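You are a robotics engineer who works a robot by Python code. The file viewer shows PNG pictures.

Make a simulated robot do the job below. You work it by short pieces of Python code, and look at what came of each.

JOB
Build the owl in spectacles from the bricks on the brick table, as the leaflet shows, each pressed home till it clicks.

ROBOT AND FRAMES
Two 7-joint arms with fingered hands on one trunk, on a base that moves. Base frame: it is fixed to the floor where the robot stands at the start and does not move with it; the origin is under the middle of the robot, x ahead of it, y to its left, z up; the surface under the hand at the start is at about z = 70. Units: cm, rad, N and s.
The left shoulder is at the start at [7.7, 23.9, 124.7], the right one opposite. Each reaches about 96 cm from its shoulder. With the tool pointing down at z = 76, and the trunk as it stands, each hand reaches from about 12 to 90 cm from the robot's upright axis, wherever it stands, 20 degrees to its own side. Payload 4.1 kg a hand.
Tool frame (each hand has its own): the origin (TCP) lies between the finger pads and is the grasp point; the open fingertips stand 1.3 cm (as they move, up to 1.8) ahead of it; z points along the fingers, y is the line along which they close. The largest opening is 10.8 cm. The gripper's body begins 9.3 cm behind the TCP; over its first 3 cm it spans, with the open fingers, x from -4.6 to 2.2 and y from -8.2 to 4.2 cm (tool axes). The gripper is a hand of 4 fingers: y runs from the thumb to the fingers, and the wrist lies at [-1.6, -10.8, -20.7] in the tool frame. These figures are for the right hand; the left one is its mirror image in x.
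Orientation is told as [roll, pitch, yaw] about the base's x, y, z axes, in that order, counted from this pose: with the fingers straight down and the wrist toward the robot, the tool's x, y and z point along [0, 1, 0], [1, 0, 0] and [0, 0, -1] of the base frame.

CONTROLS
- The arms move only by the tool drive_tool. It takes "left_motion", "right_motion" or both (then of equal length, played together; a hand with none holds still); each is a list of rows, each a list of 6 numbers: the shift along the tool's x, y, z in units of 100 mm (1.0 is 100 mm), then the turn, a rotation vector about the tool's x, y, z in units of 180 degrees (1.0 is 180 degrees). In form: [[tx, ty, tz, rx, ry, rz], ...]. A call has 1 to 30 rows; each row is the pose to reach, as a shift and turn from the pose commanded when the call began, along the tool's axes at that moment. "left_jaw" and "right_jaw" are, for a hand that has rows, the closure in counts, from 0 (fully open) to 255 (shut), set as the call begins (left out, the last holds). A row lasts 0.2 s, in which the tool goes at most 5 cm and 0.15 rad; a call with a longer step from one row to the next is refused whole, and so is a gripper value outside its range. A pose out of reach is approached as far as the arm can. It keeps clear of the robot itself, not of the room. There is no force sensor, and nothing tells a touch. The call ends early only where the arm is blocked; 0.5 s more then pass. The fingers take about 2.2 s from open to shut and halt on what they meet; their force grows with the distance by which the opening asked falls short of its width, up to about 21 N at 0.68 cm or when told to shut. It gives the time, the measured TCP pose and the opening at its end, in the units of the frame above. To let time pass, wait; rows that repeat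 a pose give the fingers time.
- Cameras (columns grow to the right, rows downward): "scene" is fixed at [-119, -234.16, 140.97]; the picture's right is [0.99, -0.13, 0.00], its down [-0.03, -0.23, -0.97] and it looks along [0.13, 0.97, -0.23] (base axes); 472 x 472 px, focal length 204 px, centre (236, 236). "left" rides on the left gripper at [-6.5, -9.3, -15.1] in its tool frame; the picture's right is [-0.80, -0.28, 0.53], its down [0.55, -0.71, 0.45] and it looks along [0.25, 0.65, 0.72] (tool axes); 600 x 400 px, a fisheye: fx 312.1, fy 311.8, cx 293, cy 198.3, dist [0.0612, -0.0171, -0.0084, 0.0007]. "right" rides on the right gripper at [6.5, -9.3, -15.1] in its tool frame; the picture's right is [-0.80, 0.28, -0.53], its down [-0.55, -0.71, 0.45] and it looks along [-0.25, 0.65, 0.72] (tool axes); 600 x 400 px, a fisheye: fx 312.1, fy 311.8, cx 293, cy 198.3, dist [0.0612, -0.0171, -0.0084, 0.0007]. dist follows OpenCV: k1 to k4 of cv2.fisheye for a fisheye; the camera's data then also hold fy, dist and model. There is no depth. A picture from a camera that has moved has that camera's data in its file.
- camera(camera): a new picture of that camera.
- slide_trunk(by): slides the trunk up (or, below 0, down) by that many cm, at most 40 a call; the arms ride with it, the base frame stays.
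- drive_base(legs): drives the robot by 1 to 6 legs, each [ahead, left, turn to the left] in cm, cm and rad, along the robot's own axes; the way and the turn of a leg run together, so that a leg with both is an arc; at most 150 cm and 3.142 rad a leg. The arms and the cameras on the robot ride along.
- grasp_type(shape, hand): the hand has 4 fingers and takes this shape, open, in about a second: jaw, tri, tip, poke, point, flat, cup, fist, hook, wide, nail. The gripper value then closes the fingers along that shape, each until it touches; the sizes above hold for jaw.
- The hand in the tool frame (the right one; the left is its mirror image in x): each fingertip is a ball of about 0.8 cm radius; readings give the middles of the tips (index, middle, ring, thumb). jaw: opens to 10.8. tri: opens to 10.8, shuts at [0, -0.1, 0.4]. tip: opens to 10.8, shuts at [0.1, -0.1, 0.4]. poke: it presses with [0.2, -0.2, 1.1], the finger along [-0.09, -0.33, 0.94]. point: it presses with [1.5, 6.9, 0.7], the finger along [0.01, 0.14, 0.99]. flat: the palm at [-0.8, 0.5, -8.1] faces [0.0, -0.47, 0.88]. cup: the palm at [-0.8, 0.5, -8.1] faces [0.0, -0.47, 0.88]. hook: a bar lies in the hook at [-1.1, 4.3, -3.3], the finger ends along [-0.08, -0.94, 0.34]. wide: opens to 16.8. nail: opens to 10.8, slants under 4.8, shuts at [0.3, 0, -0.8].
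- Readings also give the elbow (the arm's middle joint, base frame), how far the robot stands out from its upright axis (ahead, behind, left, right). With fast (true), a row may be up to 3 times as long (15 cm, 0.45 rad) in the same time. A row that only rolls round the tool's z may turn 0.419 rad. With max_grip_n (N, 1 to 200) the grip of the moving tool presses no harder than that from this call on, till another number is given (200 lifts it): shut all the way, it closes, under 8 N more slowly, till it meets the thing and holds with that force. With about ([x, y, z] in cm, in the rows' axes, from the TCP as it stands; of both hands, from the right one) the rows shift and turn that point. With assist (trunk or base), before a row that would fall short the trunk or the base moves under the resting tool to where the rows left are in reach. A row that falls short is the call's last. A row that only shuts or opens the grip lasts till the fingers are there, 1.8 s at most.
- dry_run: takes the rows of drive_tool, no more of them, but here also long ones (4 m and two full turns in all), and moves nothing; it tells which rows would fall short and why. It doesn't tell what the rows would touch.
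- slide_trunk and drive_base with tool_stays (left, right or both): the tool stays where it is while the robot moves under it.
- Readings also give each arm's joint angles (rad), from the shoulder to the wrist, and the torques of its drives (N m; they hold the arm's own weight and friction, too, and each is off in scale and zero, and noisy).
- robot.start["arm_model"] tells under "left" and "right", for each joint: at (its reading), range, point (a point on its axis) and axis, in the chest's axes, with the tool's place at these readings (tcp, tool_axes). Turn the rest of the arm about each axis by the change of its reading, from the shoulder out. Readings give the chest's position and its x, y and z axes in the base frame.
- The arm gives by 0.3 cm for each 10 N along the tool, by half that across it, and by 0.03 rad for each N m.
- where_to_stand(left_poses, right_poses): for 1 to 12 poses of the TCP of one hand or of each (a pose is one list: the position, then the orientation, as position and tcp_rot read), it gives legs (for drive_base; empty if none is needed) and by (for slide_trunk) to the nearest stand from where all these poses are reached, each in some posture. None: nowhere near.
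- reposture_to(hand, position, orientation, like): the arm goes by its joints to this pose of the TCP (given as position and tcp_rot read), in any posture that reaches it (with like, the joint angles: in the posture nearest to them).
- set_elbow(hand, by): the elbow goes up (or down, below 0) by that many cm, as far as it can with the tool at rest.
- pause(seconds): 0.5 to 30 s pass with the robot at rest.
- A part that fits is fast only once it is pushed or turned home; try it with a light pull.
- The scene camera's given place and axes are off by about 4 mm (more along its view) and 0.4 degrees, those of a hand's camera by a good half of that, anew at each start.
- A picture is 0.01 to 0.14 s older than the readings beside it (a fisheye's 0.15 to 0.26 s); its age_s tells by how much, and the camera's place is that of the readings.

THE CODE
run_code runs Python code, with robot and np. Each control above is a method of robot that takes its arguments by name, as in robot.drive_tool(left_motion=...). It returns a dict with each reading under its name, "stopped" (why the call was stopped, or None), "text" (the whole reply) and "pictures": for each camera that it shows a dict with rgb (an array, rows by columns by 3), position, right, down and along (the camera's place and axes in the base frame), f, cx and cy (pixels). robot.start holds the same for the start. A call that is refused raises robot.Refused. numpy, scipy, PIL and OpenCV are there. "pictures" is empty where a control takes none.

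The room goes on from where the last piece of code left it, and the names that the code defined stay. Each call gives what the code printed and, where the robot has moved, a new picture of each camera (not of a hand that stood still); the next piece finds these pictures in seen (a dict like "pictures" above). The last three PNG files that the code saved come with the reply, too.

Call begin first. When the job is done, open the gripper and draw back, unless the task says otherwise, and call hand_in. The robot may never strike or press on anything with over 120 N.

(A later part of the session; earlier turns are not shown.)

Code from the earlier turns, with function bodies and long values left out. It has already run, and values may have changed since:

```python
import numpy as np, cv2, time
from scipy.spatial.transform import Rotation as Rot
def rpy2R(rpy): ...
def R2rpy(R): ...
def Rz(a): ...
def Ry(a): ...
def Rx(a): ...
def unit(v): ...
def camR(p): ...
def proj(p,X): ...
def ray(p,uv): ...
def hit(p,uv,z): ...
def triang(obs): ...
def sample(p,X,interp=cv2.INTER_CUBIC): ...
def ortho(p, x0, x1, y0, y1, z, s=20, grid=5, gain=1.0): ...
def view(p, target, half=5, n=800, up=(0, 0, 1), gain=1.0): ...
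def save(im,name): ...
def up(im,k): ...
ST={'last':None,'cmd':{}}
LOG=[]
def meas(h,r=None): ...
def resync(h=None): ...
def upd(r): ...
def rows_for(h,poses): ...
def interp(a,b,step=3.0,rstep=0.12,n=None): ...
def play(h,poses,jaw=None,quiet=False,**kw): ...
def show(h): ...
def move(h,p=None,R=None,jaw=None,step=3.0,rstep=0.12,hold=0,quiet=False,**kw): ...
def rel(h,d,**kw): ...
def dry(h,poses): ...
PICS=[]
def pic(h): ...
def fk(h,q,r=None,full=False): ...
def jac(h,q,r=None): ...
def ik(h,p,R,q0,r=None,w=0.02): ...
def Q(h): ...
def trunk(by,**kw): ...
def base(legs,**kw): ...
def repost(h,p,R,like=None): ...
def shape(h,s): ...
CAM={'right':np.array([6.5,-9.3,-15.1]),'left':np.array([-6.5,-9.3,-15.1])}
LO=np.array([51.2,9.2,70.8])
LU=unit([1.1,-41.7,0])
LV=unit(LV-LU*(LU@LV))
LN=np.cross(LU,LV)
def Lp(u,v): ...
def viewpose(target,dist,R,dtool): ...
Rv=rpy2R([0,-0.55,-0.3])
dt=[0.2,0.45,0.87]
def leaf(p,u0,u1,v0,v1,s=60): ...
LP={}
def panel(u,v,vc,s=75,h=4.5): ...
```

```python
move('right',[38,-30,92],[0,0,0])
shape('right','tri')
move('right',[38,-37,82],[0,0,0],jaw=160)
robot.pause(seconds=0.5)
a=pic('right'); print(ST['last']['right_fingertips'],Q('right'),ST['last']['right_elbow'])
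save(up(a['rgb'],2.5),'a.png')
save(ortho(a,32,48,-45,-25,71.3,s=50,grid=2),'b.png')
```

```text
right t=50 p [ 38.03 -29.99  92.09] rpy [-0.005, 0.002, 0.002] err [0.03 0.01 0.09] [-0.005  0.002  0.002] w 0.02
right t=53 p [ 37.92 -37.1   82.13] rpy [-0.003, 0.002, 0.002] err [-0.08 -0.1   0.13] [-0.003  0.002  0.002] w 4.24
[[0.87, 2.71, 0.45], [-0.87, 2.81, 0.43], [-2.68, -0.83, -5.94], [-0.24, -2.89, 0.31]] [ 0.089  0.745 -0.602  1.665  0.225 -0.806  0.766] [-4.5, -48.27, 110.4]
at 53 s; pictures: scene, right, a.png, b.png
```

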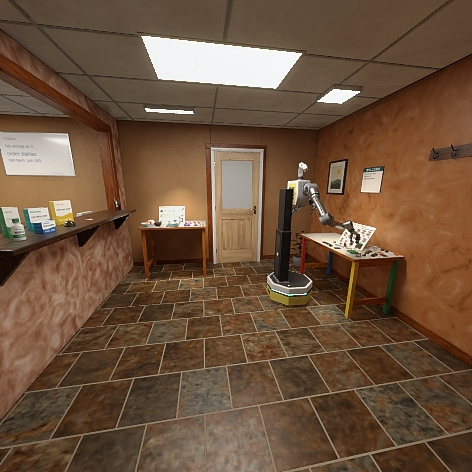

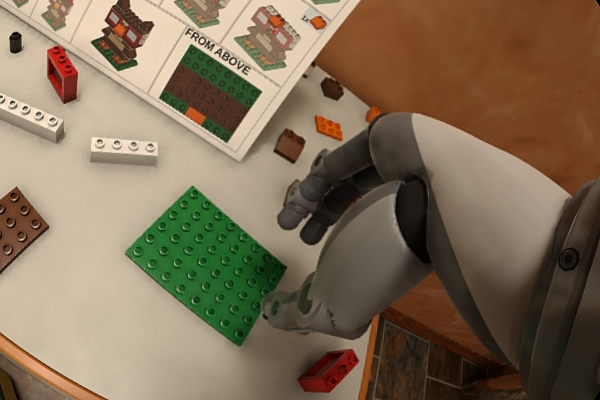

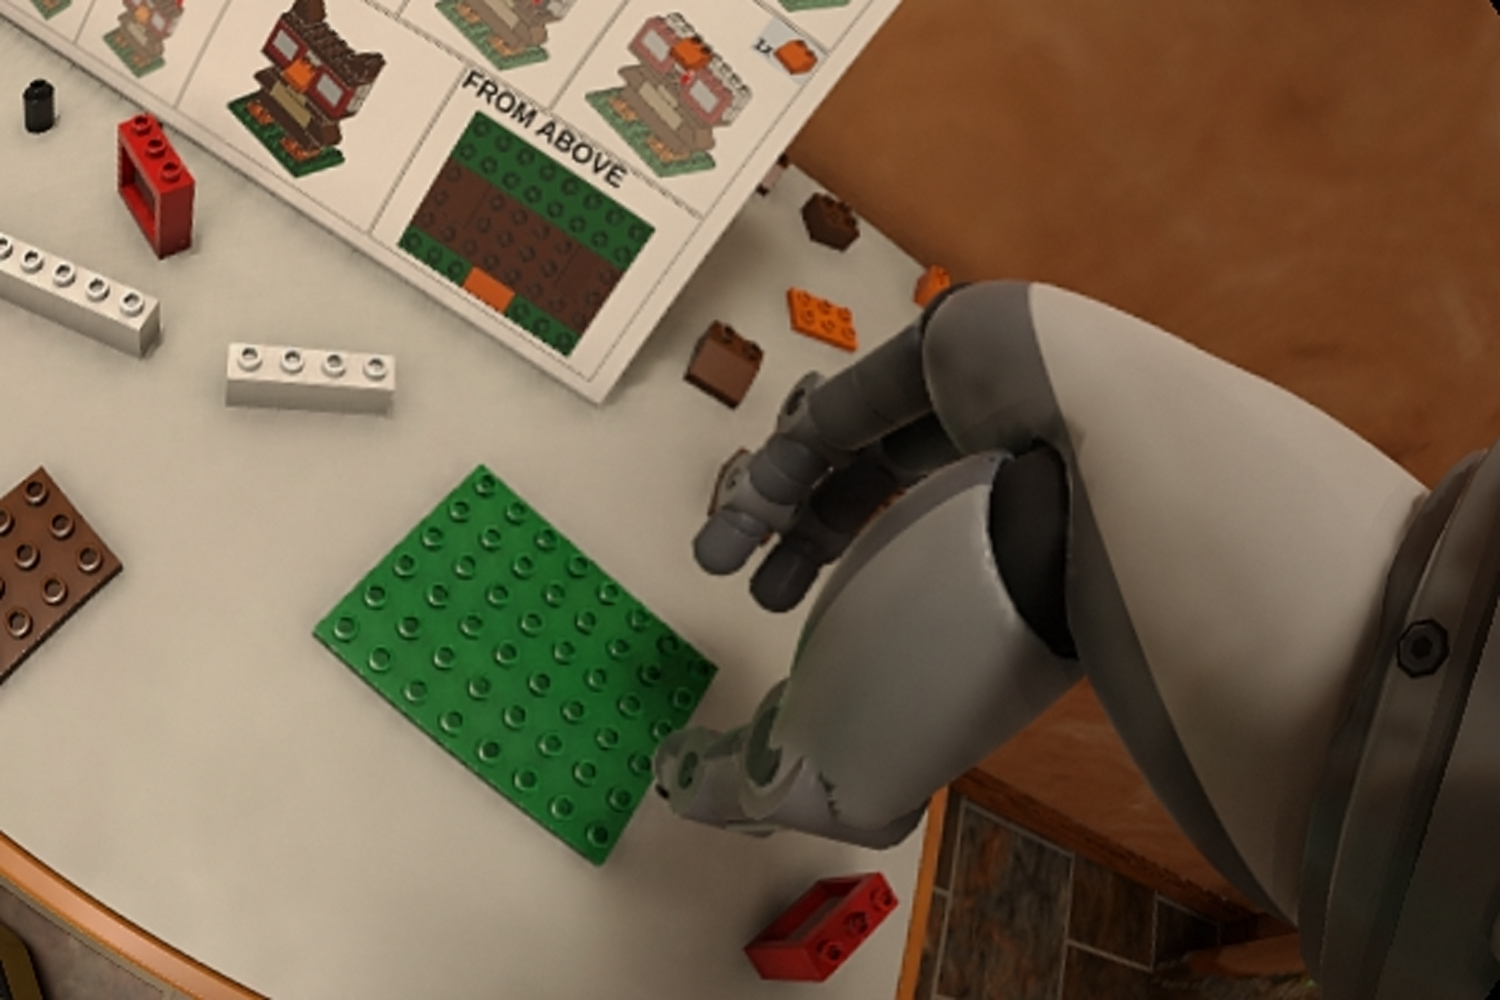

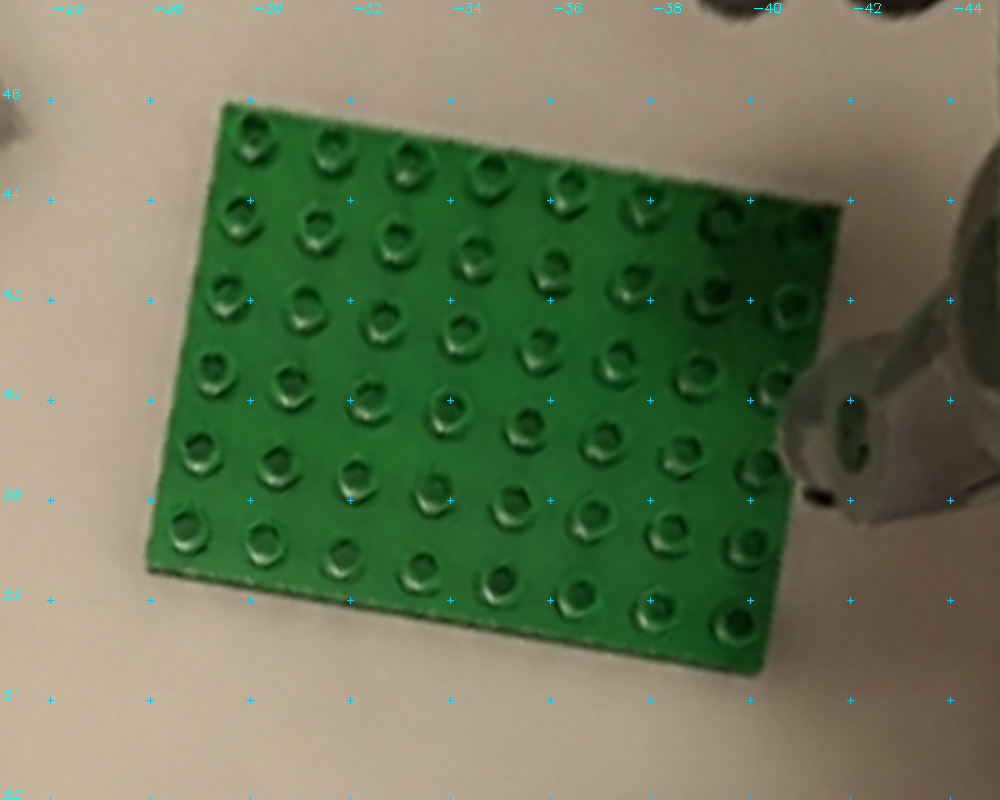

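```python
lib4=r'''
from scipy.optimize import least_squares
from scipy.spatial import ConvexHull
from scipy.ndimage import map_coordinates
U=1.6; PH=0.64; GAP=0.02; SR=0.48; SH=0.34; LIP=0.4
class Shape:
    def __init__(s,V,studs,color,name,round_=False):
        s.V=np.array(V,float); s.studs=np.array(studs,float).reshape(-1,3); s.color=color; s.name=name; s.round=round_
        H=ConvexHull(s.V); eq=[]
        for e in H.equations:
            if not any(np.allclose(e,x,atol=1e-6) for x in eq): eq.append(e)
        s.eq=np.array(eq); on=np.abs(s.V@s.eq[:,:3].T+s.eq[:,3])<1e-6; s.E=[]
        for i in range(len(s.V)):
            for j in range(i):
                f=np.where(on[i]&on[j])[0]
                if len(f)==2: s.E.append((i,j,f[0],f[1]))
        s.h=s.V[:,2].max()
def box(nx,ny,h,color,name=''):
    a=nx*U/2-GAP;b=ny*U/2-GAP
    return Shape([[x,y,z] for x in(-a,a) for y in(-b,b) for z in(0,h*PH)],[[(i-(nx-1)/2)*U,(j-(ny-1)/2)*U,h*PH] for i in range(nx) for j in range(ny)],color,name)
def slope(color):   # falls toward +x
    a=U-GAP;h=3*PH
    return Shape([[x,y,z] for y in(-a,a) for x,z in[(-a,0),(a,0),(a,LIP),(0,h),(-a,h)]],[[-.8,-.8,h],[-.8,.8,h]],color,'slope')
def rnd(color,r=0.78):
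    return Shape([[r*np.cos(t),r*np.sin(t),z] for t in np.arange(24)*np.pi/12 for z in(0,3*PH)],[[0,0,3*PH]],color,'round',True)
def T(p,R):
    M=np.eye(4);M[:3,:3]=R;M[:3,3]=p;return M
def Tz(x,y,z,a): return T([x,y,z],Rz(a))
def ap(M,X): return np.asarray(X,float)@M[:3,:3].T+M[:3,3]
inv=np.linalg.inv
def occluded(X,C,scene,eps=0.03):
    occ=np.zeros(len(X),bool)
    for sh,M in scene:
        Mi=inv(M); x=ap(Mi,X); c=ap(Mi,C); d=c-x; L=np.linalg.norm(d,axis=1); d=d/L[:,None]
        num=-(x@sh.eq[:,:3].T+sh.eq[:,3]+0.004); den=d@sh.eq[:,:3].T
        with np.errstate(divide='ignore',invalid='ignore'):
            t=num/den
        t0=np.where(den<0,t,-1e9).max(1); t1=np.where(den>0,t,1e9).min(1)
        occ|=(np.maximum(t0,eps)<np.minimum(t1,L))
        if len(sh.studs):
            for dz in (0.1,SH+0.03):
                z=sh.studs[0,2]+dz
                with np.errstate(divide='ignore',invalid='ignore'): t=(z-x[:,2])/d[:,2]
                q=x[:,:2]+d[:,:2]*t[:,None]
                dist=np.linalg.norm(q[:,None]-sh.studs[None,:,:2],axis=2).min(1)
                occ|=(t>0.06)&(dist<SR+0.06)
    return occ
def edge_samples(sh,M,C,ds=0.12,trim=0.15):
    c=ap(inv(M),C); ff=sh.eq[:,:3]@c+sh.eq[:,3]>0; X=[];D=[];K=[];I=[]
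    for k,(i,j,fa,fb) in enumerate(sh.E):
        if not(ff[fa] or ff[fb]): continue
        a,b=sh.V[i],sh.V[j]; L=np.linalg.norm(b-a); sil=ff[fa]!=ff[fb]
        if sh.round and L>1 and not sil: continue
        tr=trim if L>0.3 else L/2
        n=max(1,int((L-2*tr)/ds)+1)
        f=fa if ff[fa] else fb
        inn=np.cross(sh.eq[f,:3],(b-a)/L)
        if inn@(sh.V.mean(0)-a)<0: inn=-inn
        for t in (np.linspace(tr,L-tr,n) if n>1 else [L/2]):
            X.append(a+(b-a)*t/L);D.append((b-a)/L);K.append((k,sil));I.append(inn)
    return np.array(X),np.array(D),np.array(K),np.array(I)
def is_color(rgb,color):
    r,g,b=[rgb[...,i].astype(float)+1 for i in range(3)]
    if color=='green': return (g>1.25*r)&(g>1.15*b)
    if color=='orange': return (r>1.6*g)&(r>3*b)&(r>70)
    if color=='red': return (r>2.2*g)&(r>2.2*b)
    if color=='brown': return (r>1.33*g)&(r>1.6*b)&(r<170)
    if color=='tan': return (r>1.55*b)&(r<1.45*g)&(r>g)
    if color=='black': return (r<55)&(g<50)
    return np.ones(r.shape,bool)
def handocc(p,X,extra=0.12):
    # thumb and fingers as capsules in the tool frame
    occ=np.zeros(len(X),bool)
    if 'caps' not in p: return occ
    C=p['position']; d=X-C; L=np.linalg.norm(d,axis=1); d=d/L[:,None]
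    for c,r in p['caps']:
        t=(c-C)@d.T; dist=np.linalg.norm(C+d*t[:,None]-c,axis=1)
        occ|=(dist<r+extra)&(t<L+0.3)
    return occ
def find_edges(p,sh,M,scene=(),rng=3.0,usecolor=True,silonly=False,thr=6,sel=None,ds=0.12):
    X,D,K,I=edge_samples(sh,M,p['position'],ds)
    W=ap(M,X); ok=~occluded(W,p['position'],list(scene)+[(sh,M)])&~handocc(p,W)
    if silonly: ok&=K[:,1]==1
    if sel is not None: ok&=sel(X,D,K)
    uv=proj(p,W); t=proj(p,ap(M,X+0.02*D))-uv; tl=np.linalg.norm(t,axis=1); t/=tl[:,None]+1e-12; n=np.stack([-t[:,1],t[:,0]],1)
    ii=proj(p,ap(M,X+0.02*I))-uv; n*=np.where((n*ii).sum(1)>0,-1,1)[:,None]   # outward
    H,Wd=p['rgb'].shape[:2]; ok&=(uv[:,0]>5)&(uv[:,0]<Wd-6)&(uv[:,1]>5)&(uv[:,1]<H-6)
    if 'mask' in p:
        ok&=p['mask'][np.clip(uv[:,1].round().astype(int),0,H-1),np.clip(uv[:,0].round().astype(int),0,Wd-1)]==0
    X,K,uv,n,t=X[ok],K[ok],uv[ok],n[ok],t[ok]
    if len(X)==0: return dict(X=X,n=n,uv=uv,w=np.zeros(0),K=K)
    st=0.25; s=np.arange(-rng-2.5,rng+2.5+1e-6,st); img=p['rgb'].astype(np.float32)
    prof=0
    for o in(-0.7,0,0.7):
        q=(uv[:,None]+n[:,None]*s[None,:,None]+t[:,None]*o).astype(np.float32)
        prof=prof+cv2.remap(img,q[...,0],q[...,1],cv2.INTER_CUBIC)/3
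    g=np.zeros(prof.shape[:2]); g[:,3:-3]=np.linalg.norm(prof[:,6:]-prof[:,:-6],axis=2)
    pk=np.zeros_like(g,bool); pk[:,1:-1]=(g[:,1:-1]>=g[:,:-2])&(g[:,1:-1]>g[:,2:]); pk&=np.abs(s)[None]<=rng
    if usecolor:
        inn=np.zeros_like(pk); inn[:,7:]=is_color(prof[:,:-7],sh.color); pk&=inn
    sc=np.where(pk,g*np.exp(-0.5*(s/(rng*0.9))**2)[None],0); k=sc.argmax(1); a=np.arange(len(k)); good=(sc[a,k]>0)&(g[a,k]>thr); k=np.clip(k,1,len(s)-2)
    den=g[a,k-1]-2*g[a,k]+g[a,k+1]; off=s[k]+st*0.5*(g[a,k-1]-g[a,k+1])/np.where(den<0,den,-1e9)
    w=np.clip(g[a,k]/40,0.25,1)
    return dict(X=X[good],n=n[good],uv=(uv+n*off[:,None])[good],w=w[good],K=K[good])
def eres(p,M,e): return ((proj(p,ap(M,e['X']))-e['uv'])*e['n']).sum(1)*e['w'] if len(e['X']) else np.zeros(0)
def dT(M,x):
    return T(M[:3,3]+x[:3],Rot.from_rotvec(x[3:]).as_matrix()@M[:3,:3])
def fit(pics,group,M,sig=(2,2,1e-3,1e-4,1e-4,0.3),scene=(),rngs=(6,4,2.5,1.5,1.5),verbose=True,prior=None,**kw):
    # group: list of (shape, local T); fits the common pose M
    if isinstance(group,Shape): group=[(group,np.eye(4))]
    if isinstance(pics,dict): pics=[pics]
    M0=M.copy(); x=np.zeros(6); sig=np.array(sig,float)
    for rg in rngs:
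        Mc=dT(M0,x); al=[(s,Mc@L) for s,L in group]
        E=[(p,L,find_edges(p,s,Mc@L,list(scene)+al[:i]+al[i+1:],rng=rg,**kw)) for p in pics for i,(s,L) in enumerate(group)]
        def f(x):
            Mx=dT(M0,x); r=np.concatenate([eres(p,Mx@L,e) for p,L,e in E]); c=max(0.35,rg/5)
            r=np.sign(r)*c*np.sqrt(np.log1p((r/c)**2))
            return np.r_[r,x/sig*0.6,(prior(Mx) if prior else [])]
        s=least_squares(f,x,x_scale=np.minimum(sig,[1,1,1,.1,.1,.1])); x=s.x
    Mx=dT(M0,x); r=np.concatenate([eres(p,Mx@L,e) for p,L,e in E])
    sd=np.sqrt(np.diag(np.linalg.inv(s.jac.T@s.jac)))*0.6
    fit.E=E; fit.sd=sd
    if verbose: print('fit',pstr(Mx),'n',len(r),'med %.2f'%(np.median(np.abs(r)) if len(r) else -1),'sd',np.round(sd,3))
    return Mx
def pstr(M):
    e=np.degrees(Rot.from_matrix(M[:3,:3]).as_euler('xyz')); return '[%.3f %.3f %.3f | %.1f %.1f %.2f]'%(*M[:3,3],*e)
def yawof(M): return np.arctan2(M[1,0],M[0,0])
def draw(v,scene,cols=None,studs=True,E=None,p=None,step=0.08):
    im=v['rgb'].copy()
    for i,(sh,M) in enumerate(scene):
        col=(cols[i] if cols else (0,255,255))
        X,D,K,I=edge_samples(sh,M,v['position'],step,0.0)
        if studs and len(sh.studs):
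            t=np.arange(16)*np.pi/8; X=np.vstack([X]+[s+np.c_[SR*np.cos(t),SR*np.sin(t),np.full(16,SH)] for s in sh.studs])
        W=ap(M,X); W=W[~occluded(W,v['position'],scene)]
        for q in proj(v,W):
            if abs(q).max()<5000: cv2.circle(im,(int(q[0]*16),int(q[1]*16)),10,col,-1,cv2.LINE_AA,4)
    if E:
        for pp,L,e in E:
            if pp is p and len(e['uv']):
                for q in proj(v,p['position']+10*ray(p,e['uv'])): cv2.circle(im,(int(q[0]*16),int(q[1]*16)),14,(255,0,255),-1,cv2.LINE_AA,4)
    return im
GREEN=box(8,6,1,'green')
'''
open('lib4.py','w').write(lib4); exec(lib4)
MG=Tz(40.3,-34.9,70.3,np.radians(-99.3))
MG=fit(a,GREEN,MG,sig=(2,2,2,1e-4,1e-4,.3),silonly=True)
v=view(a,MG[:3,3],9,1000); save(draw(v,[(GREEN,MG)],E=fit.E,p=a),'a.png')
```

```text
fit [40.485 -34.944 70.204 | -0.0 -0.0 -99.79] n 348 med 0.07 sd [0.008 0.005 0.017 0.    0.    0.001]
at 53 s; pictures: a.png
```

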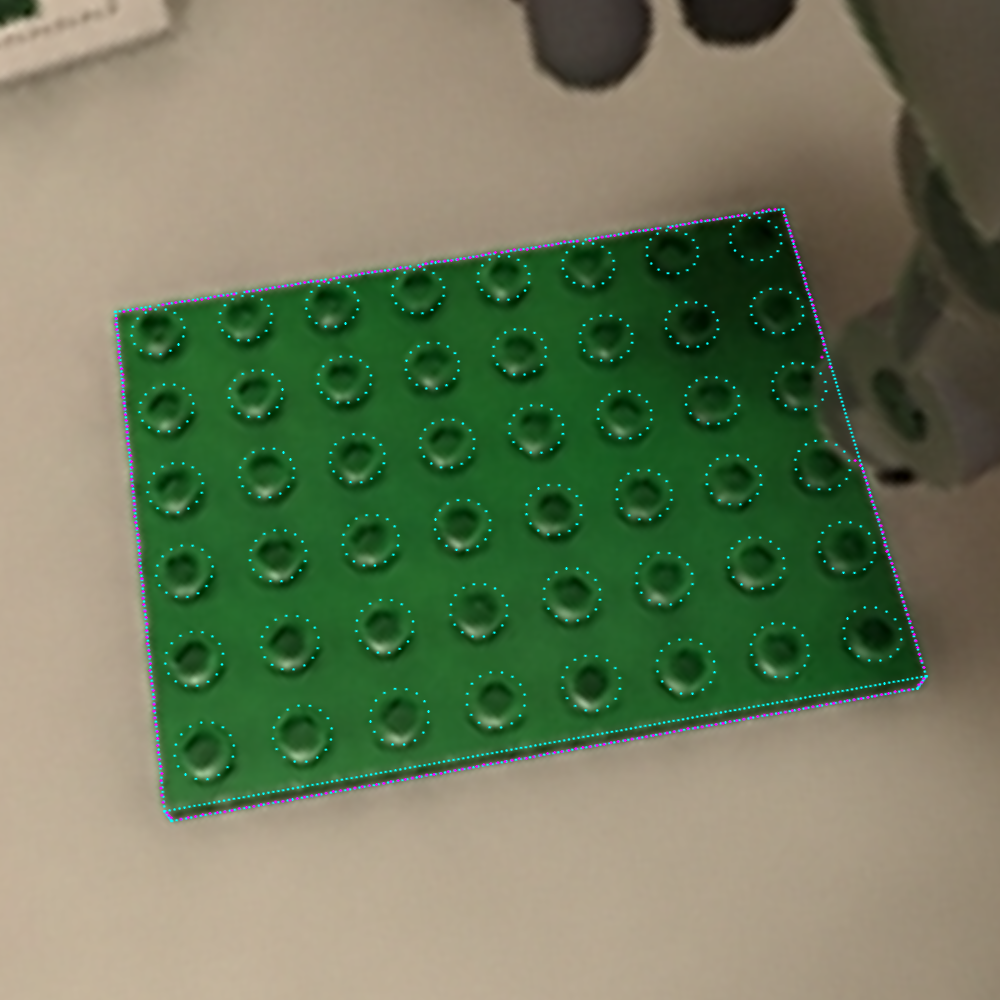

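```python
lib5=r'''
import itertools
def handpts(h,open_=3.0):
    o=open_
    P=[[x,y,z] for x in(-2,2) for y in(-o-1,0,o+1) for z in(1.3,-3)]
    P+=[[x,y,z] for x in(-5.1,2.5) for y in(-7,0,max(o+1.7,5.5)) for z in(-5,-9,-14)]
    P+=[[6.5+a,-9.3+b,-15.1+c] for a in(-3,3) for b in(-3,3) for c in(-4,2)]
    P+=[[-1.6+a,-10.8+b,-20.7+c] for a in(-5,5) for b in(-5,5) for c in(-5,5)]
    P=np.array(P,float)
    if h=='left': P[:,0]*=-1
    return P
def leafdist(X):
    d=X-LO; u=d@LU; v=d@LV; n=d@LN
    return np.sqrt(np.maximum(0,np.maximum(-u,u-42))**2+np.maximum(0,np.maximum(-v,v-30))**2+n**2)
def clear(h,p,R,o=3.0):
    B=p+handpts(h,o)@R.T; return round(float(leafdist(B).min()),1),round(float(B[:,2].min()),1)
CAX={'right':np.array([[-0.80,0.28,-0.53],[-0.55,-0.71,0.45],[-0.25,0.65,0.72]]).T,'left':np.array([[-0.80,-0.28,0.53],[0.55,-0.71,0.45],[0.25,0.65,0.72]]).T}
def lookpose(h,target,dist,R,px=None):
    px=px or ((170,230) if h=='right' else (430,230))
    d=ray(dict(f=312.1,fy=311.8,cx=293,cy=198.3,model='fisheye',dist=[0.0612,-0.0171,-0.0084,0.0007],right=CAX[h][:,0],down=CAX[h][:,1],along=CAX[h][:,2]),px)
    return np.array(target,float)-dist*(R@unit(d))-R@CAM[h]
'''
open('lib5.py','w').write(lib5); exec(lib5)
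G=MG[:3,3]
cal=[([0,0,0],27,(170,230)),([0,-0.35,0],27,(150,250)),([0.3,-0.3,0.4],27,(150,200)),([0.35,0,0.8],28,(170,230)),([0,0,1.1],27,(150,280)),([-0.2,0.3,0.9],27,(170,200)),([0,0.35,0.4],27,(170,150)),([0,0.4,0],27,(150,200)),([-0.35,0.2,0],27,(170,250)),([-0.35,-0.1,-0.3],27,(150,250)),([0,0,-0.7],28,(170,280)),([0.3,0.2,-0.5],28,(150,250)),([0.35,0,0],28,(170,250)),([0,0,0],34,(200,280)),([0,0,0],25,(120,260))]
ps=[]
for rpy,d,px in cal:
    R=rpy2R(rpy); p=lookpose('right',G,d,R,px); ps.append((p,R)); print(rpy,p.round(1),clear('right',p,R))
print(dry('right',ps[:7]));print(dry('right',ps[7:]))
```

```text
[0, 0, 0] [ 38.4 -42.   79.6] (14.3, 78.3)
[0, -0.35, 0] [ 37.  -42.5  79.8] (16.1, 77.3)
[0.3, -0.3, 0.4] [ 41.  -47.7  74.5] (14.7, 71.5)
[0.35, 0, 0.8] [ 46.  -43.8  77.4] (10.0, 75.5)
[0, 0, 1.1] [ 47.  -36.   81.1] (5.9, 79.8)
[-0.2, 0.3, 0.9] [ 45.1 -39.7  80.8] (7.7, 78.0)
[0, 0.35, 0.4] [ 40.8 -46.4  78.4] (13.6, 75.8)
[0, 0.4, 0] [ 41.  -44.7  79.4] (13.2, 76.6)
[-0.35, 0.2, 0] [ 42.  -37.3  81.6] (10.2, 78.9)
[-0.35, -0.1, -0.3] [ 38.3 -38.   82.4] (14.2, 80.1)
[0, 0, -0.7] [ 38.1 -39.2  81.8] (15.3, 80.5)
[0.3, 0.2, -0.5] [ 36.6 -44.9  78.5] (17.5, 75.9)
[0.35, 0, 0] [ 39.3 -44.4  78.3] (14.6, 76.4)
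[0, 0, 0] [ 38.2 -36.7  86.7] (16.0, 85.4)
[0, 0, 0] [ 43. -44.  79.] (12.2, 77.7)
right hand would fall short: row 3, 4, 5 (row 3: the arm is stretched; short by 0.5 cm and 0.035 rad; another posture of the arm reaches the last pose; with assist the robot looks for a place from which the rows are in reach)
right fingertips at the last pose, as now bent (base frame): [[42.8, -44.6, 77.0], [43.4, -46.3, 76.9], [43.1, -48.4, 84.3], [38.4, -47.7, 79.0]]
every row is in reach
right fingertips at the last pose, as now bent (base frame): [[45.8, -43.1, 78.6], [45.8, -44.9, 78.5], [42.2, -46.6, 85.0], [40.2, -44.2, 78.7]]
at 53 s; pictures: scene
```

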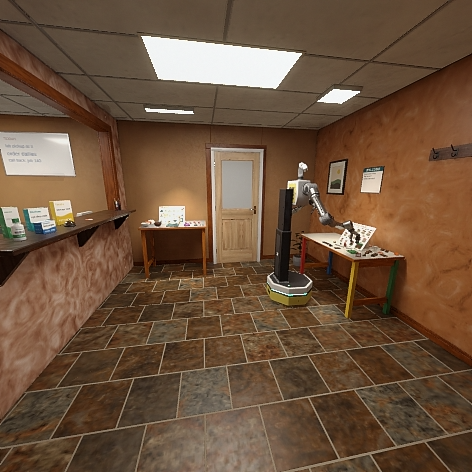

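```python
trunk(-10,tool_stays='both')
ps=[]
for rpy,d,px in cal:
    R=rpy2R(rpy)
    while True:
        p=lookpose('right',G,d,R,px)
        if clear('right',p,R)[1]>=78: break
        d+=0.5
    ps.append((p,R))
t1=dry('right',ps[:7]);t2=dry('right',ps[7:]);print(t1,t2)
CR=[]
if 'every row' in t1 and 'every row' in t2:
    for p,R in ps:
        r=move('right',p,R,step=2.5,rstep=0.1)
        if r['stopped']: break
        upd(robot.pause(seconds=0.5)); CR.append(pic('right'))
    print(robot.camera(camera='right').keys())
    save(np.vstack([np.hstack([cv2.resize(c['rgb'],(450,300)) for c in CR[i:i+3]]) for i in range(0,15,3)]),'a.png')
```

```text
None [-80.2, 13.8] [29.91, 35.17, 105.09] [37.93, -37.06, 82.19]
every row is in reach
right fingertips at the last pose, as now bent (base frame): [[42.2, -45.3, 79.3], [42.9, -46.9, 79.2], [42.5, -49.1, 86.5], [37.8, -48.3, 81.3]] every row is in reach
right fingertips at the last pose, as now bent (base frame): [[45.7, -43.1, 79.0], [45.7, -44.9, 78.9], [42.1, -46.7, 85.4], [40.1, -44.2, 79.1]]
right t=57 p [ 38.3  -41.92  79.44] rpy [0.006, 0.003, 0.0] err [-0.11  0.07 -0.14] [ 0.006  0.003 -0.   ] w 3.84
right t=59 p [ 36.28 -42.54  80.55] rpy [0.0, -0.349, -0.001] err [-0.1   0.02 -0.06] [ 0.     0.001 -0.001] w 3.84
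right t=61 p [ 35.79 -54.11  80.9 ] rpy [0.304, -0.298, 0.395] err [-0.19 -0.01 -0.21] [ 0.003  0.003 -0.004] w 3.84
right t=64 p [ 45.87 -45.51  79.82] rpy [0.352, -0.006, 0.801] err [ 0.01 -0.1  -0.16] [ 0.006 -0.003  0.001] w 3.84
right t=66 p [ 47.15 -35.97  81.15] rpy [0.002, -0.005, 1.093] err [ 0.12 -0.01  0.03] [ 0.005 -0.001 -0.007] w 3.84
right t=68 p [ 45.01 -39.66  80.78] rpy [-0.204, 0.297, 0.901] err [-0.1   0.03 -0.01] [-0.    -0.005  0.002] w 3.84
right t=70 p [ 40.26 -47.01  80.58] rpy [0.003, 0.349, 0.395] err [-0.07  0.06 -0.14] [ 0.003  0.    -0.006] w 3.84
right t=73 p [ 40.88 -44.76  80.9 ] rpy [0.003, 0.399, -0.002] err [-0.05  0.17  0.03] [ 0.003 -0.001 -0.003] w 3.84
LARGE ERR 6.880017598304956 clock: 73.7
left_position: [30.11, 35.04, 104.73]
left_tcp_rot: [0.001, 0.001, 0.001]
left_width: 10.76
left_shape: jaw
left_fingertips: [[-0.87, 6.04, 0.42], [0.97, 6.17, 0.38], [2.85, 6.18, 0.04], [0.68, -6.13, 0.19]]
left_joint angles: [0.202, 0.49, 0.096, 2.519, 0.501, -2.011, 0.412]
left_joint torques: [10.21, 7.73, 3.3, 4.55, -0.58, 0.76, 0.11]
left_elbow: [0.51, 42.11, 97.43]
right_position: [41.11, -44.09, 80.77]
right_tcp_rot: [-0.03, 0.377, 0.004]
right_width: 3.84
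right_shape: tri
right_fingertips: [[0.88, 2.79, 0.41], [-0.91, 2.83, 0.45], [-2.68, -0.83, -5.94], [-0.18, -2.77, 0.29]
right t=74 p [ 41.11 -44.09  80.77] rpy [-0.03, 0.377, 0.004] err [-0.89 -6.77 -0.82] [ 0.307  0.176 -0.087] w 3.84
LARGE ERR 7.03904888787613 clock: 74.8
left_position: [30.07, 34.99, 104.77]
left_tcp_rot: [0.001, 0.001, 0.001]
left_width: 10.76
left_shape: jaw
left_fingertips: [[-0.87, 6.04, 0.42], [0.97, 6.17, 0.38], [2.85, 6.18, 0.04], [0.68, -6.13, 0.19]]
left_joint angles: [0.202, 0.49, 0.096, 2.519, 0.501, -2.011, 0.412]
left_joint torques: [10.21, 7.35, 2.98, 4.33, -0.67, 0.82, 0.09]
left_elbow: [0.51, 42.11, 97.43]
right_position: [41.13, -44.3, 80.82]
right_tcp_rot: [-0.028, 0.369, -0.004]
right_width: 3.84
right_shape: tri
right_fingertips: [[0.88, 2.79, 0.41], [-0.91, 2.83, 0.45], [-2.68, -0.83, -5.94], [-0.18, -2.77, 0.2
right t=75 p [ 41.13 -44.3   80.82] rpy [-0.028, 0.369, -0.004] err [ 2.82 -6.26 -1.55] [0.39  0.412 0.244] w 3.84
LARGE ERR 6.572144724008917 clock: 76.4
left_position: [30.09, 34.97, 104.77]
left_tcp_rot: [0.001, 0.001, 0.001]
left_width: 10.76
left_shape: jaw
left_fingertips: [[-0.87, 6.04, 0.42], [0.97, 6.17, 0.38], [2.85, 6.18, 0.04], [0.68, -6.13, 0.19]]
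left_joint angles: [0.202, 0.49, 0.096, 2.519, 0.501, -2.009, 0.412]
left_joint torques: [9.97, 7.82, 3.16, 4.53, -0.63, 0.79, 0.15]
left_elbow: [0.51, 42.11, 97.43]
right_position: [40.78, -45.0, 80.04]
right_tcp_rot: [0.1, 0.495, -0.264]
right_width: 3.84
right_shape: tri
right_fingertips: [[0.88, 2.79, 0.41], [-0.91, 2.83, 0.45], [-2.68, -0.83, -5.94], [-0.18, -2.77, 0.29]]

right t=76 p [ 40.78 -45.    80.04] rpy [0.1, 0.495, -0.264] err [ 2.66 -5.75 -1.74] [0.318 0.396 0.402] w 3.84
LARGE ERR 7.973015624263665 clock: 78.8
left_position: [30.07, 34.96, 104.79]
left_tcp_rot: [0.003, 0.001, 0.001]
left_width: 10.76
left_shape: jaw
left_fingertips: [[-0.87, 6.04, 0.42], [0.97, 6.17, 0.38], [2.85, 6.18, 0.04], [0.68, -6.13, 0.19]]
left_joint angles: [0.209, 0.492, 0.098, 2.52, 0.506, -2.018, 0.414]
left_joint torques: [10.1, 7.18, 3.4, 4.6, -0.62, 0.8, 0.19]
left_elbow: [0.79, 41.77, 97.49]
right_position: [40.78, -50.87, 77.72]
right_tcp_rot: [0.503, 0.655, -0.007]
right_width: 3.84
right_shape: tri
right_fingertips: [[0.88, 2.79, 0.41], [-0.91, 2.83, 0.45], [-2.68, -0.83, -5.94], [-0.18, -2.77, 0.29]]

right t=79 p [ 40.78 -50.87  77.72] rpy [0.503, 0.655, -0.007] err [ 4.87 -5.47 -3.15] [0.296 0.395 0.398] w 3.84
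LARGE ERR 6.4484346177280365 clock: 80.2
left_position: [30.07, 34.95, 104.78]
left_tcp_rot: [0.003, 0.001, 0.001]
left_width: 10.76
left_shape: jaw
left_fingertips: [[-0.87, 6.04, 0.42], [0.97, 6.17, 0.38], [2.85, 6.18, 0.04], [0.68, -6.13, 0.19]]
left_joint angles: [0.204, 0.49, 0.096, 2.519, 0.503, -2.011, 0.412]
left_joint torques: [10.29, 7.68, 3.26, 4.25, -0.69, 0.83, 0.11]
left_elbow: [0.62, 41.84, 97.5]
right_position: [41.08, -50.37, 77.39]
right_tcp_rot: [0.564, 0.594, 0.095]
right_width: 3.84
right_shape: tri
right_fingertips: [[0.88, 2.79, 0.41], [-0.91, 2.83, 0.45], [-2.68, -0.83, -5.94], [-0.18, -2.77, 0.29]
right t=80 p [ 41.08 -50.37  77.39] rpy [0.564, 0.594, 0.095] err [ 2.49 -5.31 -2.67] [0.179 0.601 0.028] w 3.84
LARGE ERR 9.166877113235918 clock: 82.3
left_position: [30.1, 34.98, 104.77]
left_tcp_rot: [0.001, 0.001, 0.001]
left_width: 10.76
left_shape: jaw
left_fingertips: [[-0.87, 6.04, 0.42], [0.97, 6.17, 0.38], [2.85, 6.18, 0.04], [0.68, -6.13, 0.19]]
left_joint angles: [0.206, 0.496, 0.096, 2.522, 0.506, -2.012, 0.417]
left_joint torques: [9.32, 7.14, 3.19, 4.89, -0.63, 0.78, 0.11]
left_elbow: [0.29, 41.75, 97.62]
right_position: [44.33, -43.28, 84.85]
right_tcp_rot: [0.213, 0.595, 0.091]
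right_width: 3.84
right_shape: tri
right_fingertips: [[0.88, 2.79, 0.41], [-0.91, 2.83, 0.45], [-2.68, -0.83, -5.94], [-0.18, -2.77, 0.29]
right t=82 p [ 44.33 -43.28  84.85] rpy [0.213, 0.595, 0.091] err [ 6.09 -6.59 -1.88] [0.179 0.601 0.025] w 3.84
LARGE ERR 7.065006089553488 clock: 84.9
left_position: [30.07, 34.98, 104.78]
left_tcp_rot: [0.001, 0.001, 0.001]
left_width: 10.76
left_shape: jaw
left_fingertips: [[-0.87, 6.04, 0.42], [0.97, 6.17, 0.38], [2.85, 6.18, 0.04], [0.68, -6.13, 0.19]]
left_joint angles: [0.206, 0.496, 0.096, 2.52, 0.506, -2.012, 0.417]
left_joint torques: [10.41, 7.25, 3.05, 4.47, -0.66, 0.77, 0.13]
left_elbow: [0.29, 41.75, 97.62]
right_position: [44.17, -49.16, 74.84]
right_tcp_rot: [0.215, 0.597, 0.094]
right_width: 3.84
right_shape: tri
right_fingertips: [[0.88, 2.79, 0.41], [-0.91, 2.83, 0.45], [-2.68, -0.83, -5.94], [-0.18, -2.77, 0.29
right t=85 p [ 44.17 -49.16  74.84] rpy [0.215, 0.597, 0.094] err [ 1.26 -5.14 -4.68] [0.18  0.604 0.027] w 3.84
dict_keys(['stopped', 'text', 'taken', 'pictures'])
at 85 s; pictures: scene, right, a.png
```

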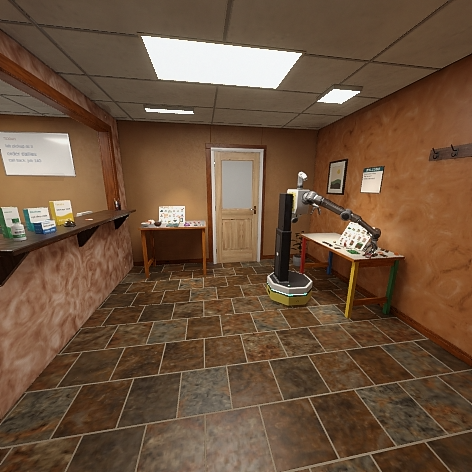

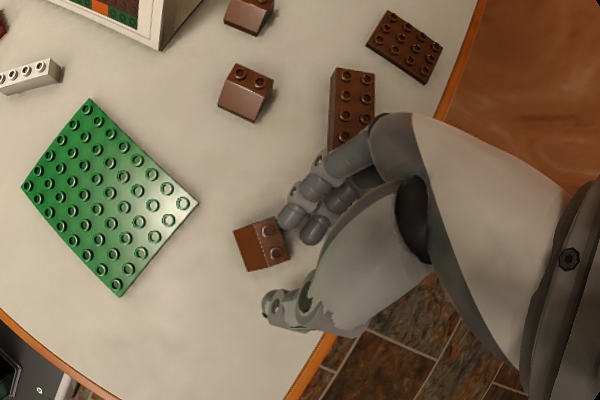

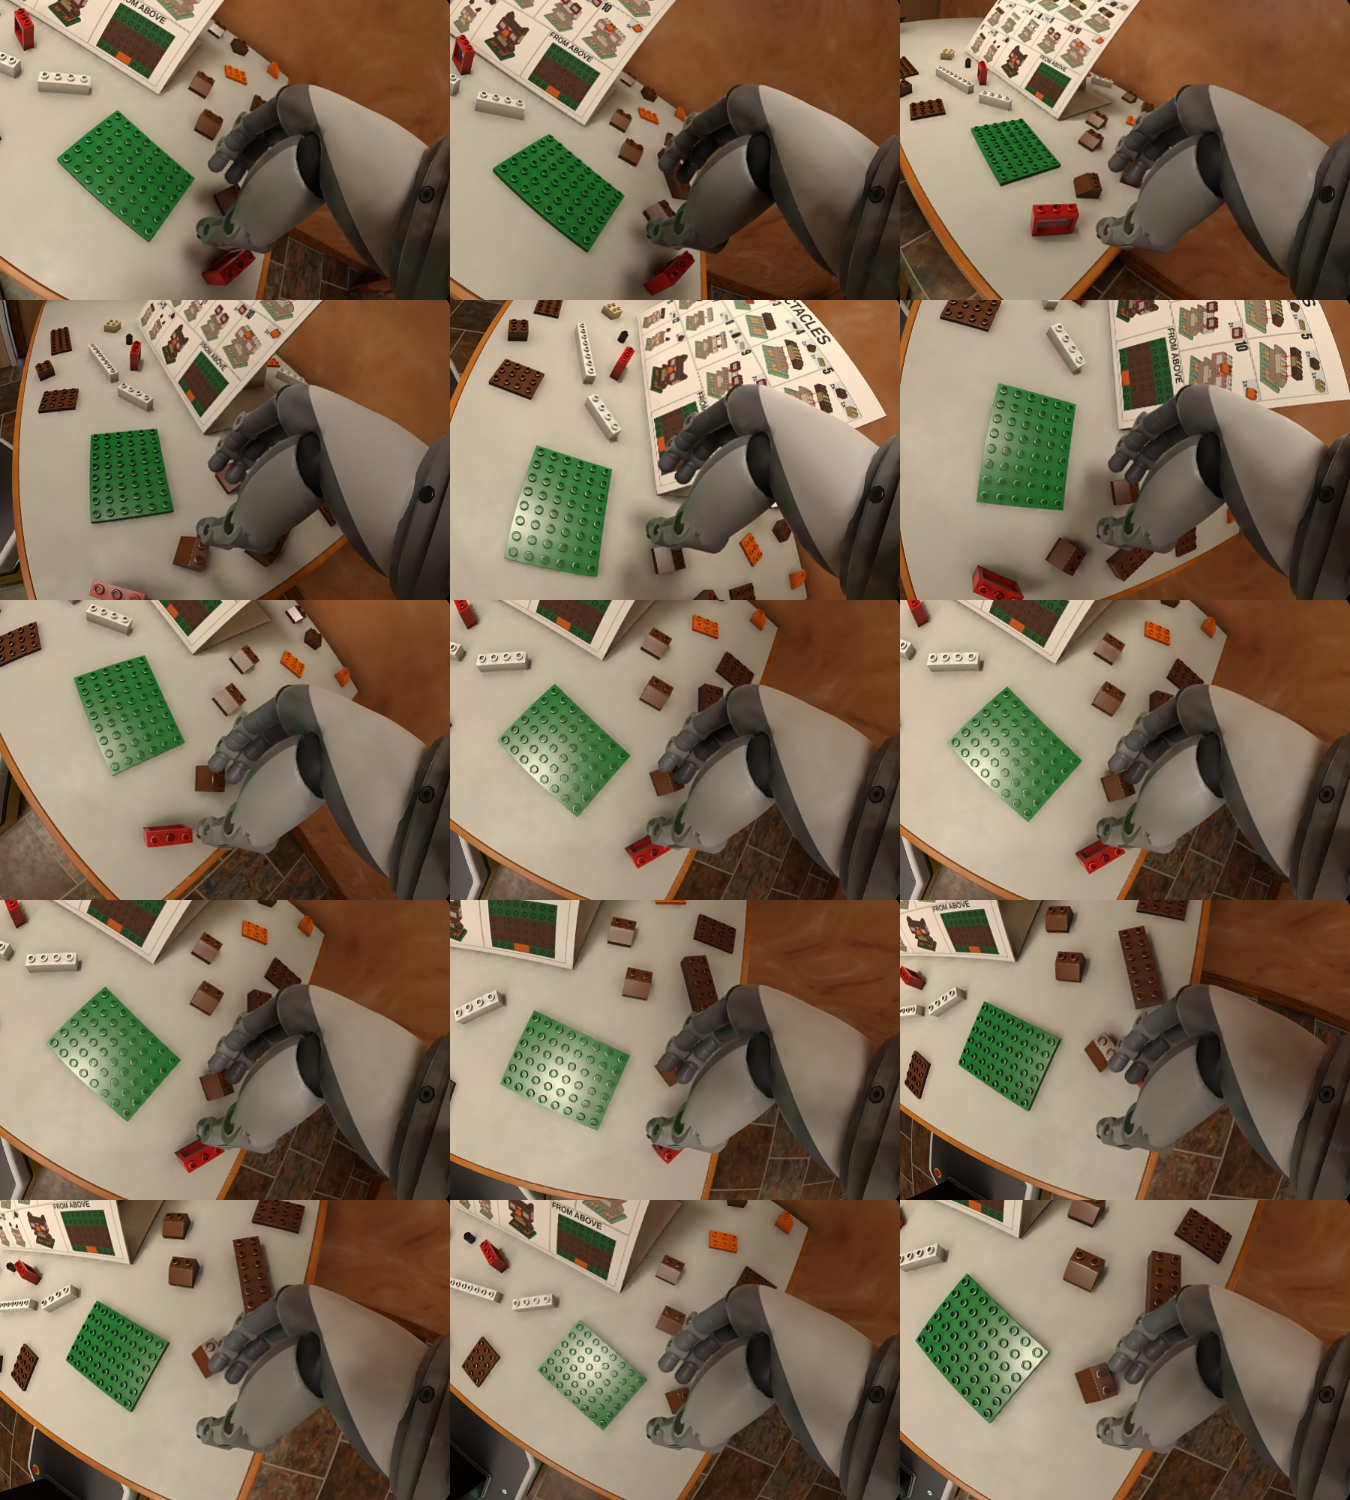

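```python
for l in LOG[-16:]:
    t=l['text']; print(l['clock'],l['stopped'],'|',t[t.find('chest axes'):][70:])
class Short(Exception): pass
def play(h,poses,jaw=None,quiet=False,tol=0.8,**kw):
    r=None
    for i in range(0,len(poses),30):
        ch=poses[i:i+30]; a={h+'_motion':rows_for(h,ch)}
        if jaw is not None: a[h+'_jaw']=int(jaw)
        r=upd(robot.drive_tool(**a,**kw)); t=r['text']; tail=t[t.find('chest axes'):].split('\n')[1:]
        p,R=meas(h); e=np.linalg.norm(p-ch[-1][0]); ea=np.linalg.norm(Rot.from_matrix(R@ch[-1][1].T).as_rotvec())
        if r['stopped'] or e>tol or ea>0.08*tol/0.8 or 'short' in t:
            resync(h); show(h); raise Short(str(r['stopped'])+' e=%.2f %.3f '%(e,ea)+str(tail)+t[:t.find('clock')])
        ST['cmd'][h]=(ch[-1][0].copy(),ch[-1][1].copy())
    if not quiet: show(h)
    return r
resync()
rel('right',[-1,0,10],step=2)
move('right',[36,-47,86],[0,0,0])
a=pic('right'); print(Q('right'))
save(ortho(a,26,66,-58,-18,71,s=22),'a.png')
```

```text
72.6 None | -0.0005, 1.0]]
73.1 None | -0.0005, 1.0]]
73.7 None |  0.0001, 1.0]]
74.2 None | -0.0004, 1.0]]
74.8 None | -0.0004, 1.0]]
75.3 None | -0.0005, 1.0]]
76.4 None | -0.0006, 1.0]]
76.9 None | -0.0006, 1.0]]
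78.8 None | -0.0008, 1.0]]
79.3 None | -0.0008, 1.0]]
80.2 None | -0.0008, 1.0]]
80.7 None | -0.0008, 1.0]]
82.3 None | -0.0006, 1.0]]
82.8 None | -0.0004, 1.0]]
84.9 None | -0.0006, 1.0]]
85.4 None | -0.0006, 1.0]]
right t=88 p [ 43.22 -49.16  84.75] rpy [0.214, 0.593, 0.095] err [ 0.02  0.   -0.09] [0. 0. 0.] w 3.84
right t=89 p [ 36.08 -46.71  86.16] rpy [-0.001, 0.004, -0.001] err [0.08 0.29 0.16] [-0.001  0.004 -0.001] w 3.84
[ 1.433  1.384 -2.517  1.74  -0.602 -0.353  2.686]
at 89 s; pictures: scene, right, a.png
```

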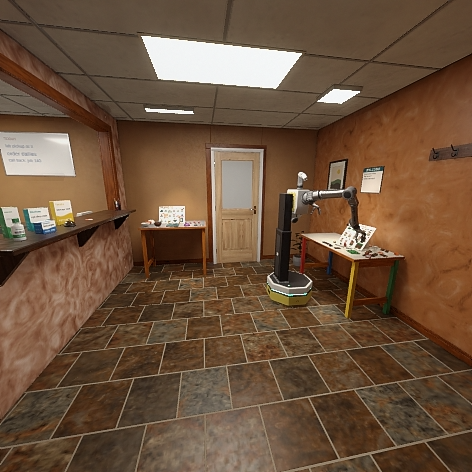

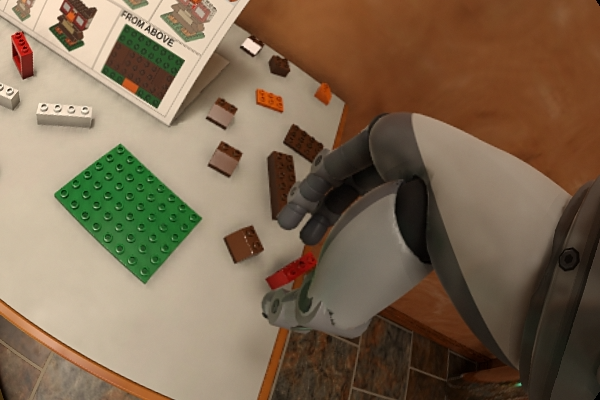

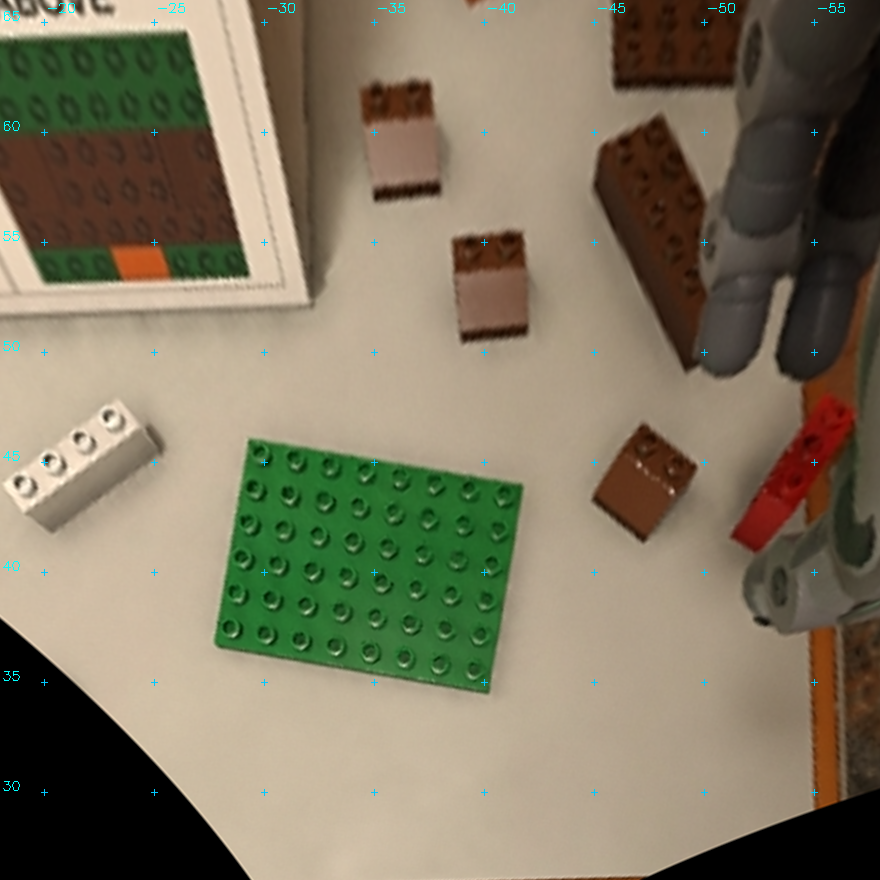

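```python
for l in LOG:
    if abs(l['clock']-73.7)<0.01: print(l['text']); print(l.keys())
print(robot.camera(camera='right')['text'])
for c in CR:
    p,R=c['tcp']; print(np.round(R.T@(c['position']-p),3), np.round(Rot.from_matrix(R.T@camR(c)).as_rotvec(),4), c['age_s'])
```

```text
clock: 73.7
left_position: [30.11, 35.04, 104.73]
left_tcp_rot: [0.001, 0.001, 0.001]
left_width: 10.76
left_shape: jaw
left_fingertips: [[-0.87, 6.04, 0.42], [0.97, 6.17, 0.38], [2.85, 6.18, 0.04], [0.68, -6.13, 0.19]]
left_joint angles: [0.202, 0.49, 0.096, 2.519, 0.501, -2.011, 0.412]
left_joint torques: [10.21, 7.73, 3.3, 4.55, -0.58, 0.76, 0.11]
left_elbow: [0.51, 42.11, 97.43]
right_position: [41.11, -44.09, 80.77]
right_tcp_rot: [-0.03, 0.377, 0.004]
right_width: 3.84
right_shape: tri
right_fingertips: [[0.88, 2.79, 0.41], [-0.91, 2.83, 0.45], [-2.68, -0.83, -5.94], [-0.18, -2.77, 0.29]]
right_joint angles: [1.457, 1.014, -2.587, 1.318, -0.574, 0.171, 2.967]
right_joint torques: [24.29, 6.84, 1.38, -4.19, 0.77, -0.16, 0.09]
right_elbow: [21.04, -47.9, 132.9]
right hand out of reach, approached as far as the arm can: row 1 (row 1: joint 3, 7 at its end (1 is at the shoulder); short by 0.8 cm and 0.035 rad)
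right joints allow a turn about the tool's z of: [0.0, -1.396]
trunk travel left (down, up): [-80.2, 13.8]
robot x, y, heading: [-17.84, -0.34, 0.003]
stands out: [66.4, 28.9, 49.3, 57.2]
chest position: [-16.98, -0.03, 129.68]
chest axes: [[1.0, 0.0001, -0.0038], [-0.0001, 1.0, -0.0001], [0.0038, 0.0001, 1.0]]
dict_keys(['stopped', 'text', 'clock', 'left_position', 'left_tcp_rot', 'left_width', 'left_shape', 'left_fingertips', 'left_joint angles', 'left_joint torques', 'left_elbow', 'right_position', 'right_tcp_rot', 'right_width', 'right_shape', 'right_fingertips', 'right_joint angles', 'right_joint torques', 'right_elbow', 'right hand out of reach, approached as far as the arm can', "right joints allow a turn about the tool's z of", 'trunk travel left (down, up)', 'robot x, y, heading', 'stands out', 'chest position', 'chest axes'])
taken
[  6.35   -9.413 -15.214] [-0.6005  0.8392  2.4666] 0.176
[  6.379  -9.359 -14.911] [-0.5959  0.8434  2.4662] 0.163
[  6.393  -9.315 -15.071] [-0.5978  0.8424  2.4684] 0.183
[  6.616  -9.311 -15.154] [-0.6028  0.8402  2.4681] 0.155
[  6.53   -9.338 -15.024] [-0.5993  0.8408  2.4637] 0.16
[  6.401  -9.169 -15.094] [-0.5964  0.8394  2.4693] 0.18
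[  6.451  -9.238 -15.178] [-0.5989  0.8431  2.4665] 0.168
[  6.35   -9.419 -15.056] [-0.596  0.838  2.468] 0.171
[  6.467  -9.313 -15.143] [-0.5962  0.8402  2.468 ] 0.157
[  6.607  -9.348 -15.081] [-0.5978  0.8375  2.4673] 0.159
[  6.446  -9.17  -15.085] [-0.5989  0.8399  2.469 ] 0.178
[  6.46   -9.245 -14.981] [-0.6022  0.8404  2.4646] 0.183
[  6.456  -9.425 -15.088] [-0.5978  0.8434  2.4652] 0.165
[  6.462  -9.333 -15.214] [-0.5964  0.842   2.4682] 0.173
[  6.433  -9.224 -15.132] [-0.5983  0.8383  2.47  ] 0.161
at 89 s; pictures: none, as the robot has not moved
```

```python
def play(h,poses,jaw=None,quiet=False,tol=0.8,**kw):
    r=None
    for i in range(0,len(poses),30):
        ch=poses[i:i+30]; a={h+'_motion':rows_for(h,ch)}
        if jaw is not None: a[h+'_jaw']=int(jaw)
        r=upd(robot.drive_tool(**a,**kw))
        extra={k:v for k,v in r.items() if k not in robot.start}
        p,R=meas(h); e=np.linalg.norm(p-ch[-1][0]); ea=np.linalg.norm(Rot.from_matrix(R@ch[-1][1].T).as_rotvec())
        if r['stopped'] or e>tol or ea>0.1*tol or any('reach' in k or 'short' in k for k in extra):
            resync(h); show(h); raise Short(str(r['stopped'])+' e=%.2f %.3f '%(e,ea)+str(extra))
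        if extra and not quiet: print(extra)
        ST['cmd'][h]=(ch[-1][0].copy(),ch[-1][1].copy())
    if not quiet: show(h)
    return r
def camT(p): 
    u,s,vt=np.linalg.svd(camR(p)); return T(p['position'],u@vt)
def withT(p,M):
    q=dict(p); q['position']=M[:3,3].copy(); q['right'],q['down'],q['along']=M[:3,0].copy(),M[:3,1].copy(),M[:3,2].copy(); return q
def se(x): return T(x[:3],Rot.from_rotvec(x[3:]).as_matrix())
def unse(M): return np.r_[M[:3,3],Rot.from_matrix(M[:3,:3]).as_rotvec()]
def fitcam(p,objs,sig=(.3,.3,.3,.01,.01,.01),rngs=(7,4,2.5,1.5,1.5),**kw):
    C0=camT(p); x=np.zeros(6); sig=np.array(sig)
    for rg in rngs:
        q=withT(p,C0@se(x)); E=[(M,find_edges(q,s,M,objs[:i]+objs[i+1:],rng=rg,**kw)) for i,(s,M) in enumerate(objs)]
        def f(x):
            q=withT(p,C0@se(x)); r=np.concatenate([eres(q,M,e) for M,e in E]); c=max(0.35,rg/5)
            return np.r_[np.sign(r)*c*np.sqrt(np.log1p((r/c)**2)),x/sig*0.6]
        s=least_squares(f,x,x_scale=sig); x=s.x
    return C0@se(x),E,np.median(np.abs(s.fun[:-6])),s.jac[:-6]
A1=PICS[[i for i,p in enumerate(PICS) if p is CR[0]][0]-1]
CRall=CR+[A1,a]
FC=[]
for c in CRall:
    C,E,m,J=fitcam(c,[(GREEN,MG)],silonly=True,usecolor=False); FC.append((C,E,J)); print(np.round(unse(inv(camT(c))@C),3),len(E[0][1]['X']),round(m,2))
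```

```text
[-0.051 -0.072  0.084  0.002 -0.001  0.002] 358 0.06
[ 0.089 -0.121 -0.017  0.003 -0.     0.001] 318 0.05
[ 0.251 -0.063 -0.109 -0.    -0.003  0.002] 292 0.09
[ 0.213  0.183  0.108  0.003 -0.006  0.004] 337 0.13
[-0.094 -0.378  0.072 -0.014  0.003 -0.005] 370 0.15
[-0.058  0.159 -0.007 -0.002  0.001  0.   ] 370 0.14
[-0.177  0.027 -0.137 -0.008  0.007  0.001] 370 0.09
[-0.058  0.116  0.032  0.004  0.004  0.002] 364 0.11
[-0.073  0.292 -0.004  0.006  0.004  0.003] 364 0.12
[ 0.018  0.296 -0.045  0.004  0.003  0.002] 364 0.11
[-0.011  0.252 -0.01   0.006 -0.004  0.004] 364 0.11
[ 0.105  0.245 -0.024  0.005 -0.008  0.004] 337 0.06
[ 0.16   0.225  0.02   0.003 -0.007  0.003] 337 0.05
[ 0.042 -0.227 -0.013 -0.011 -0.003 -0.001] 369 0.2
[ 0.181  0.813  0.047  0.023 -0.009  0.011] 349 0.11
[ 0.02   0.083 -0.008  0.003 -0.     0.001] 355 0.06
[ 0.197  0.044  0.013 -0.001  0.001  0.001] 370 0.06
at 89 s; pictures: none, as the robot has not moved
```

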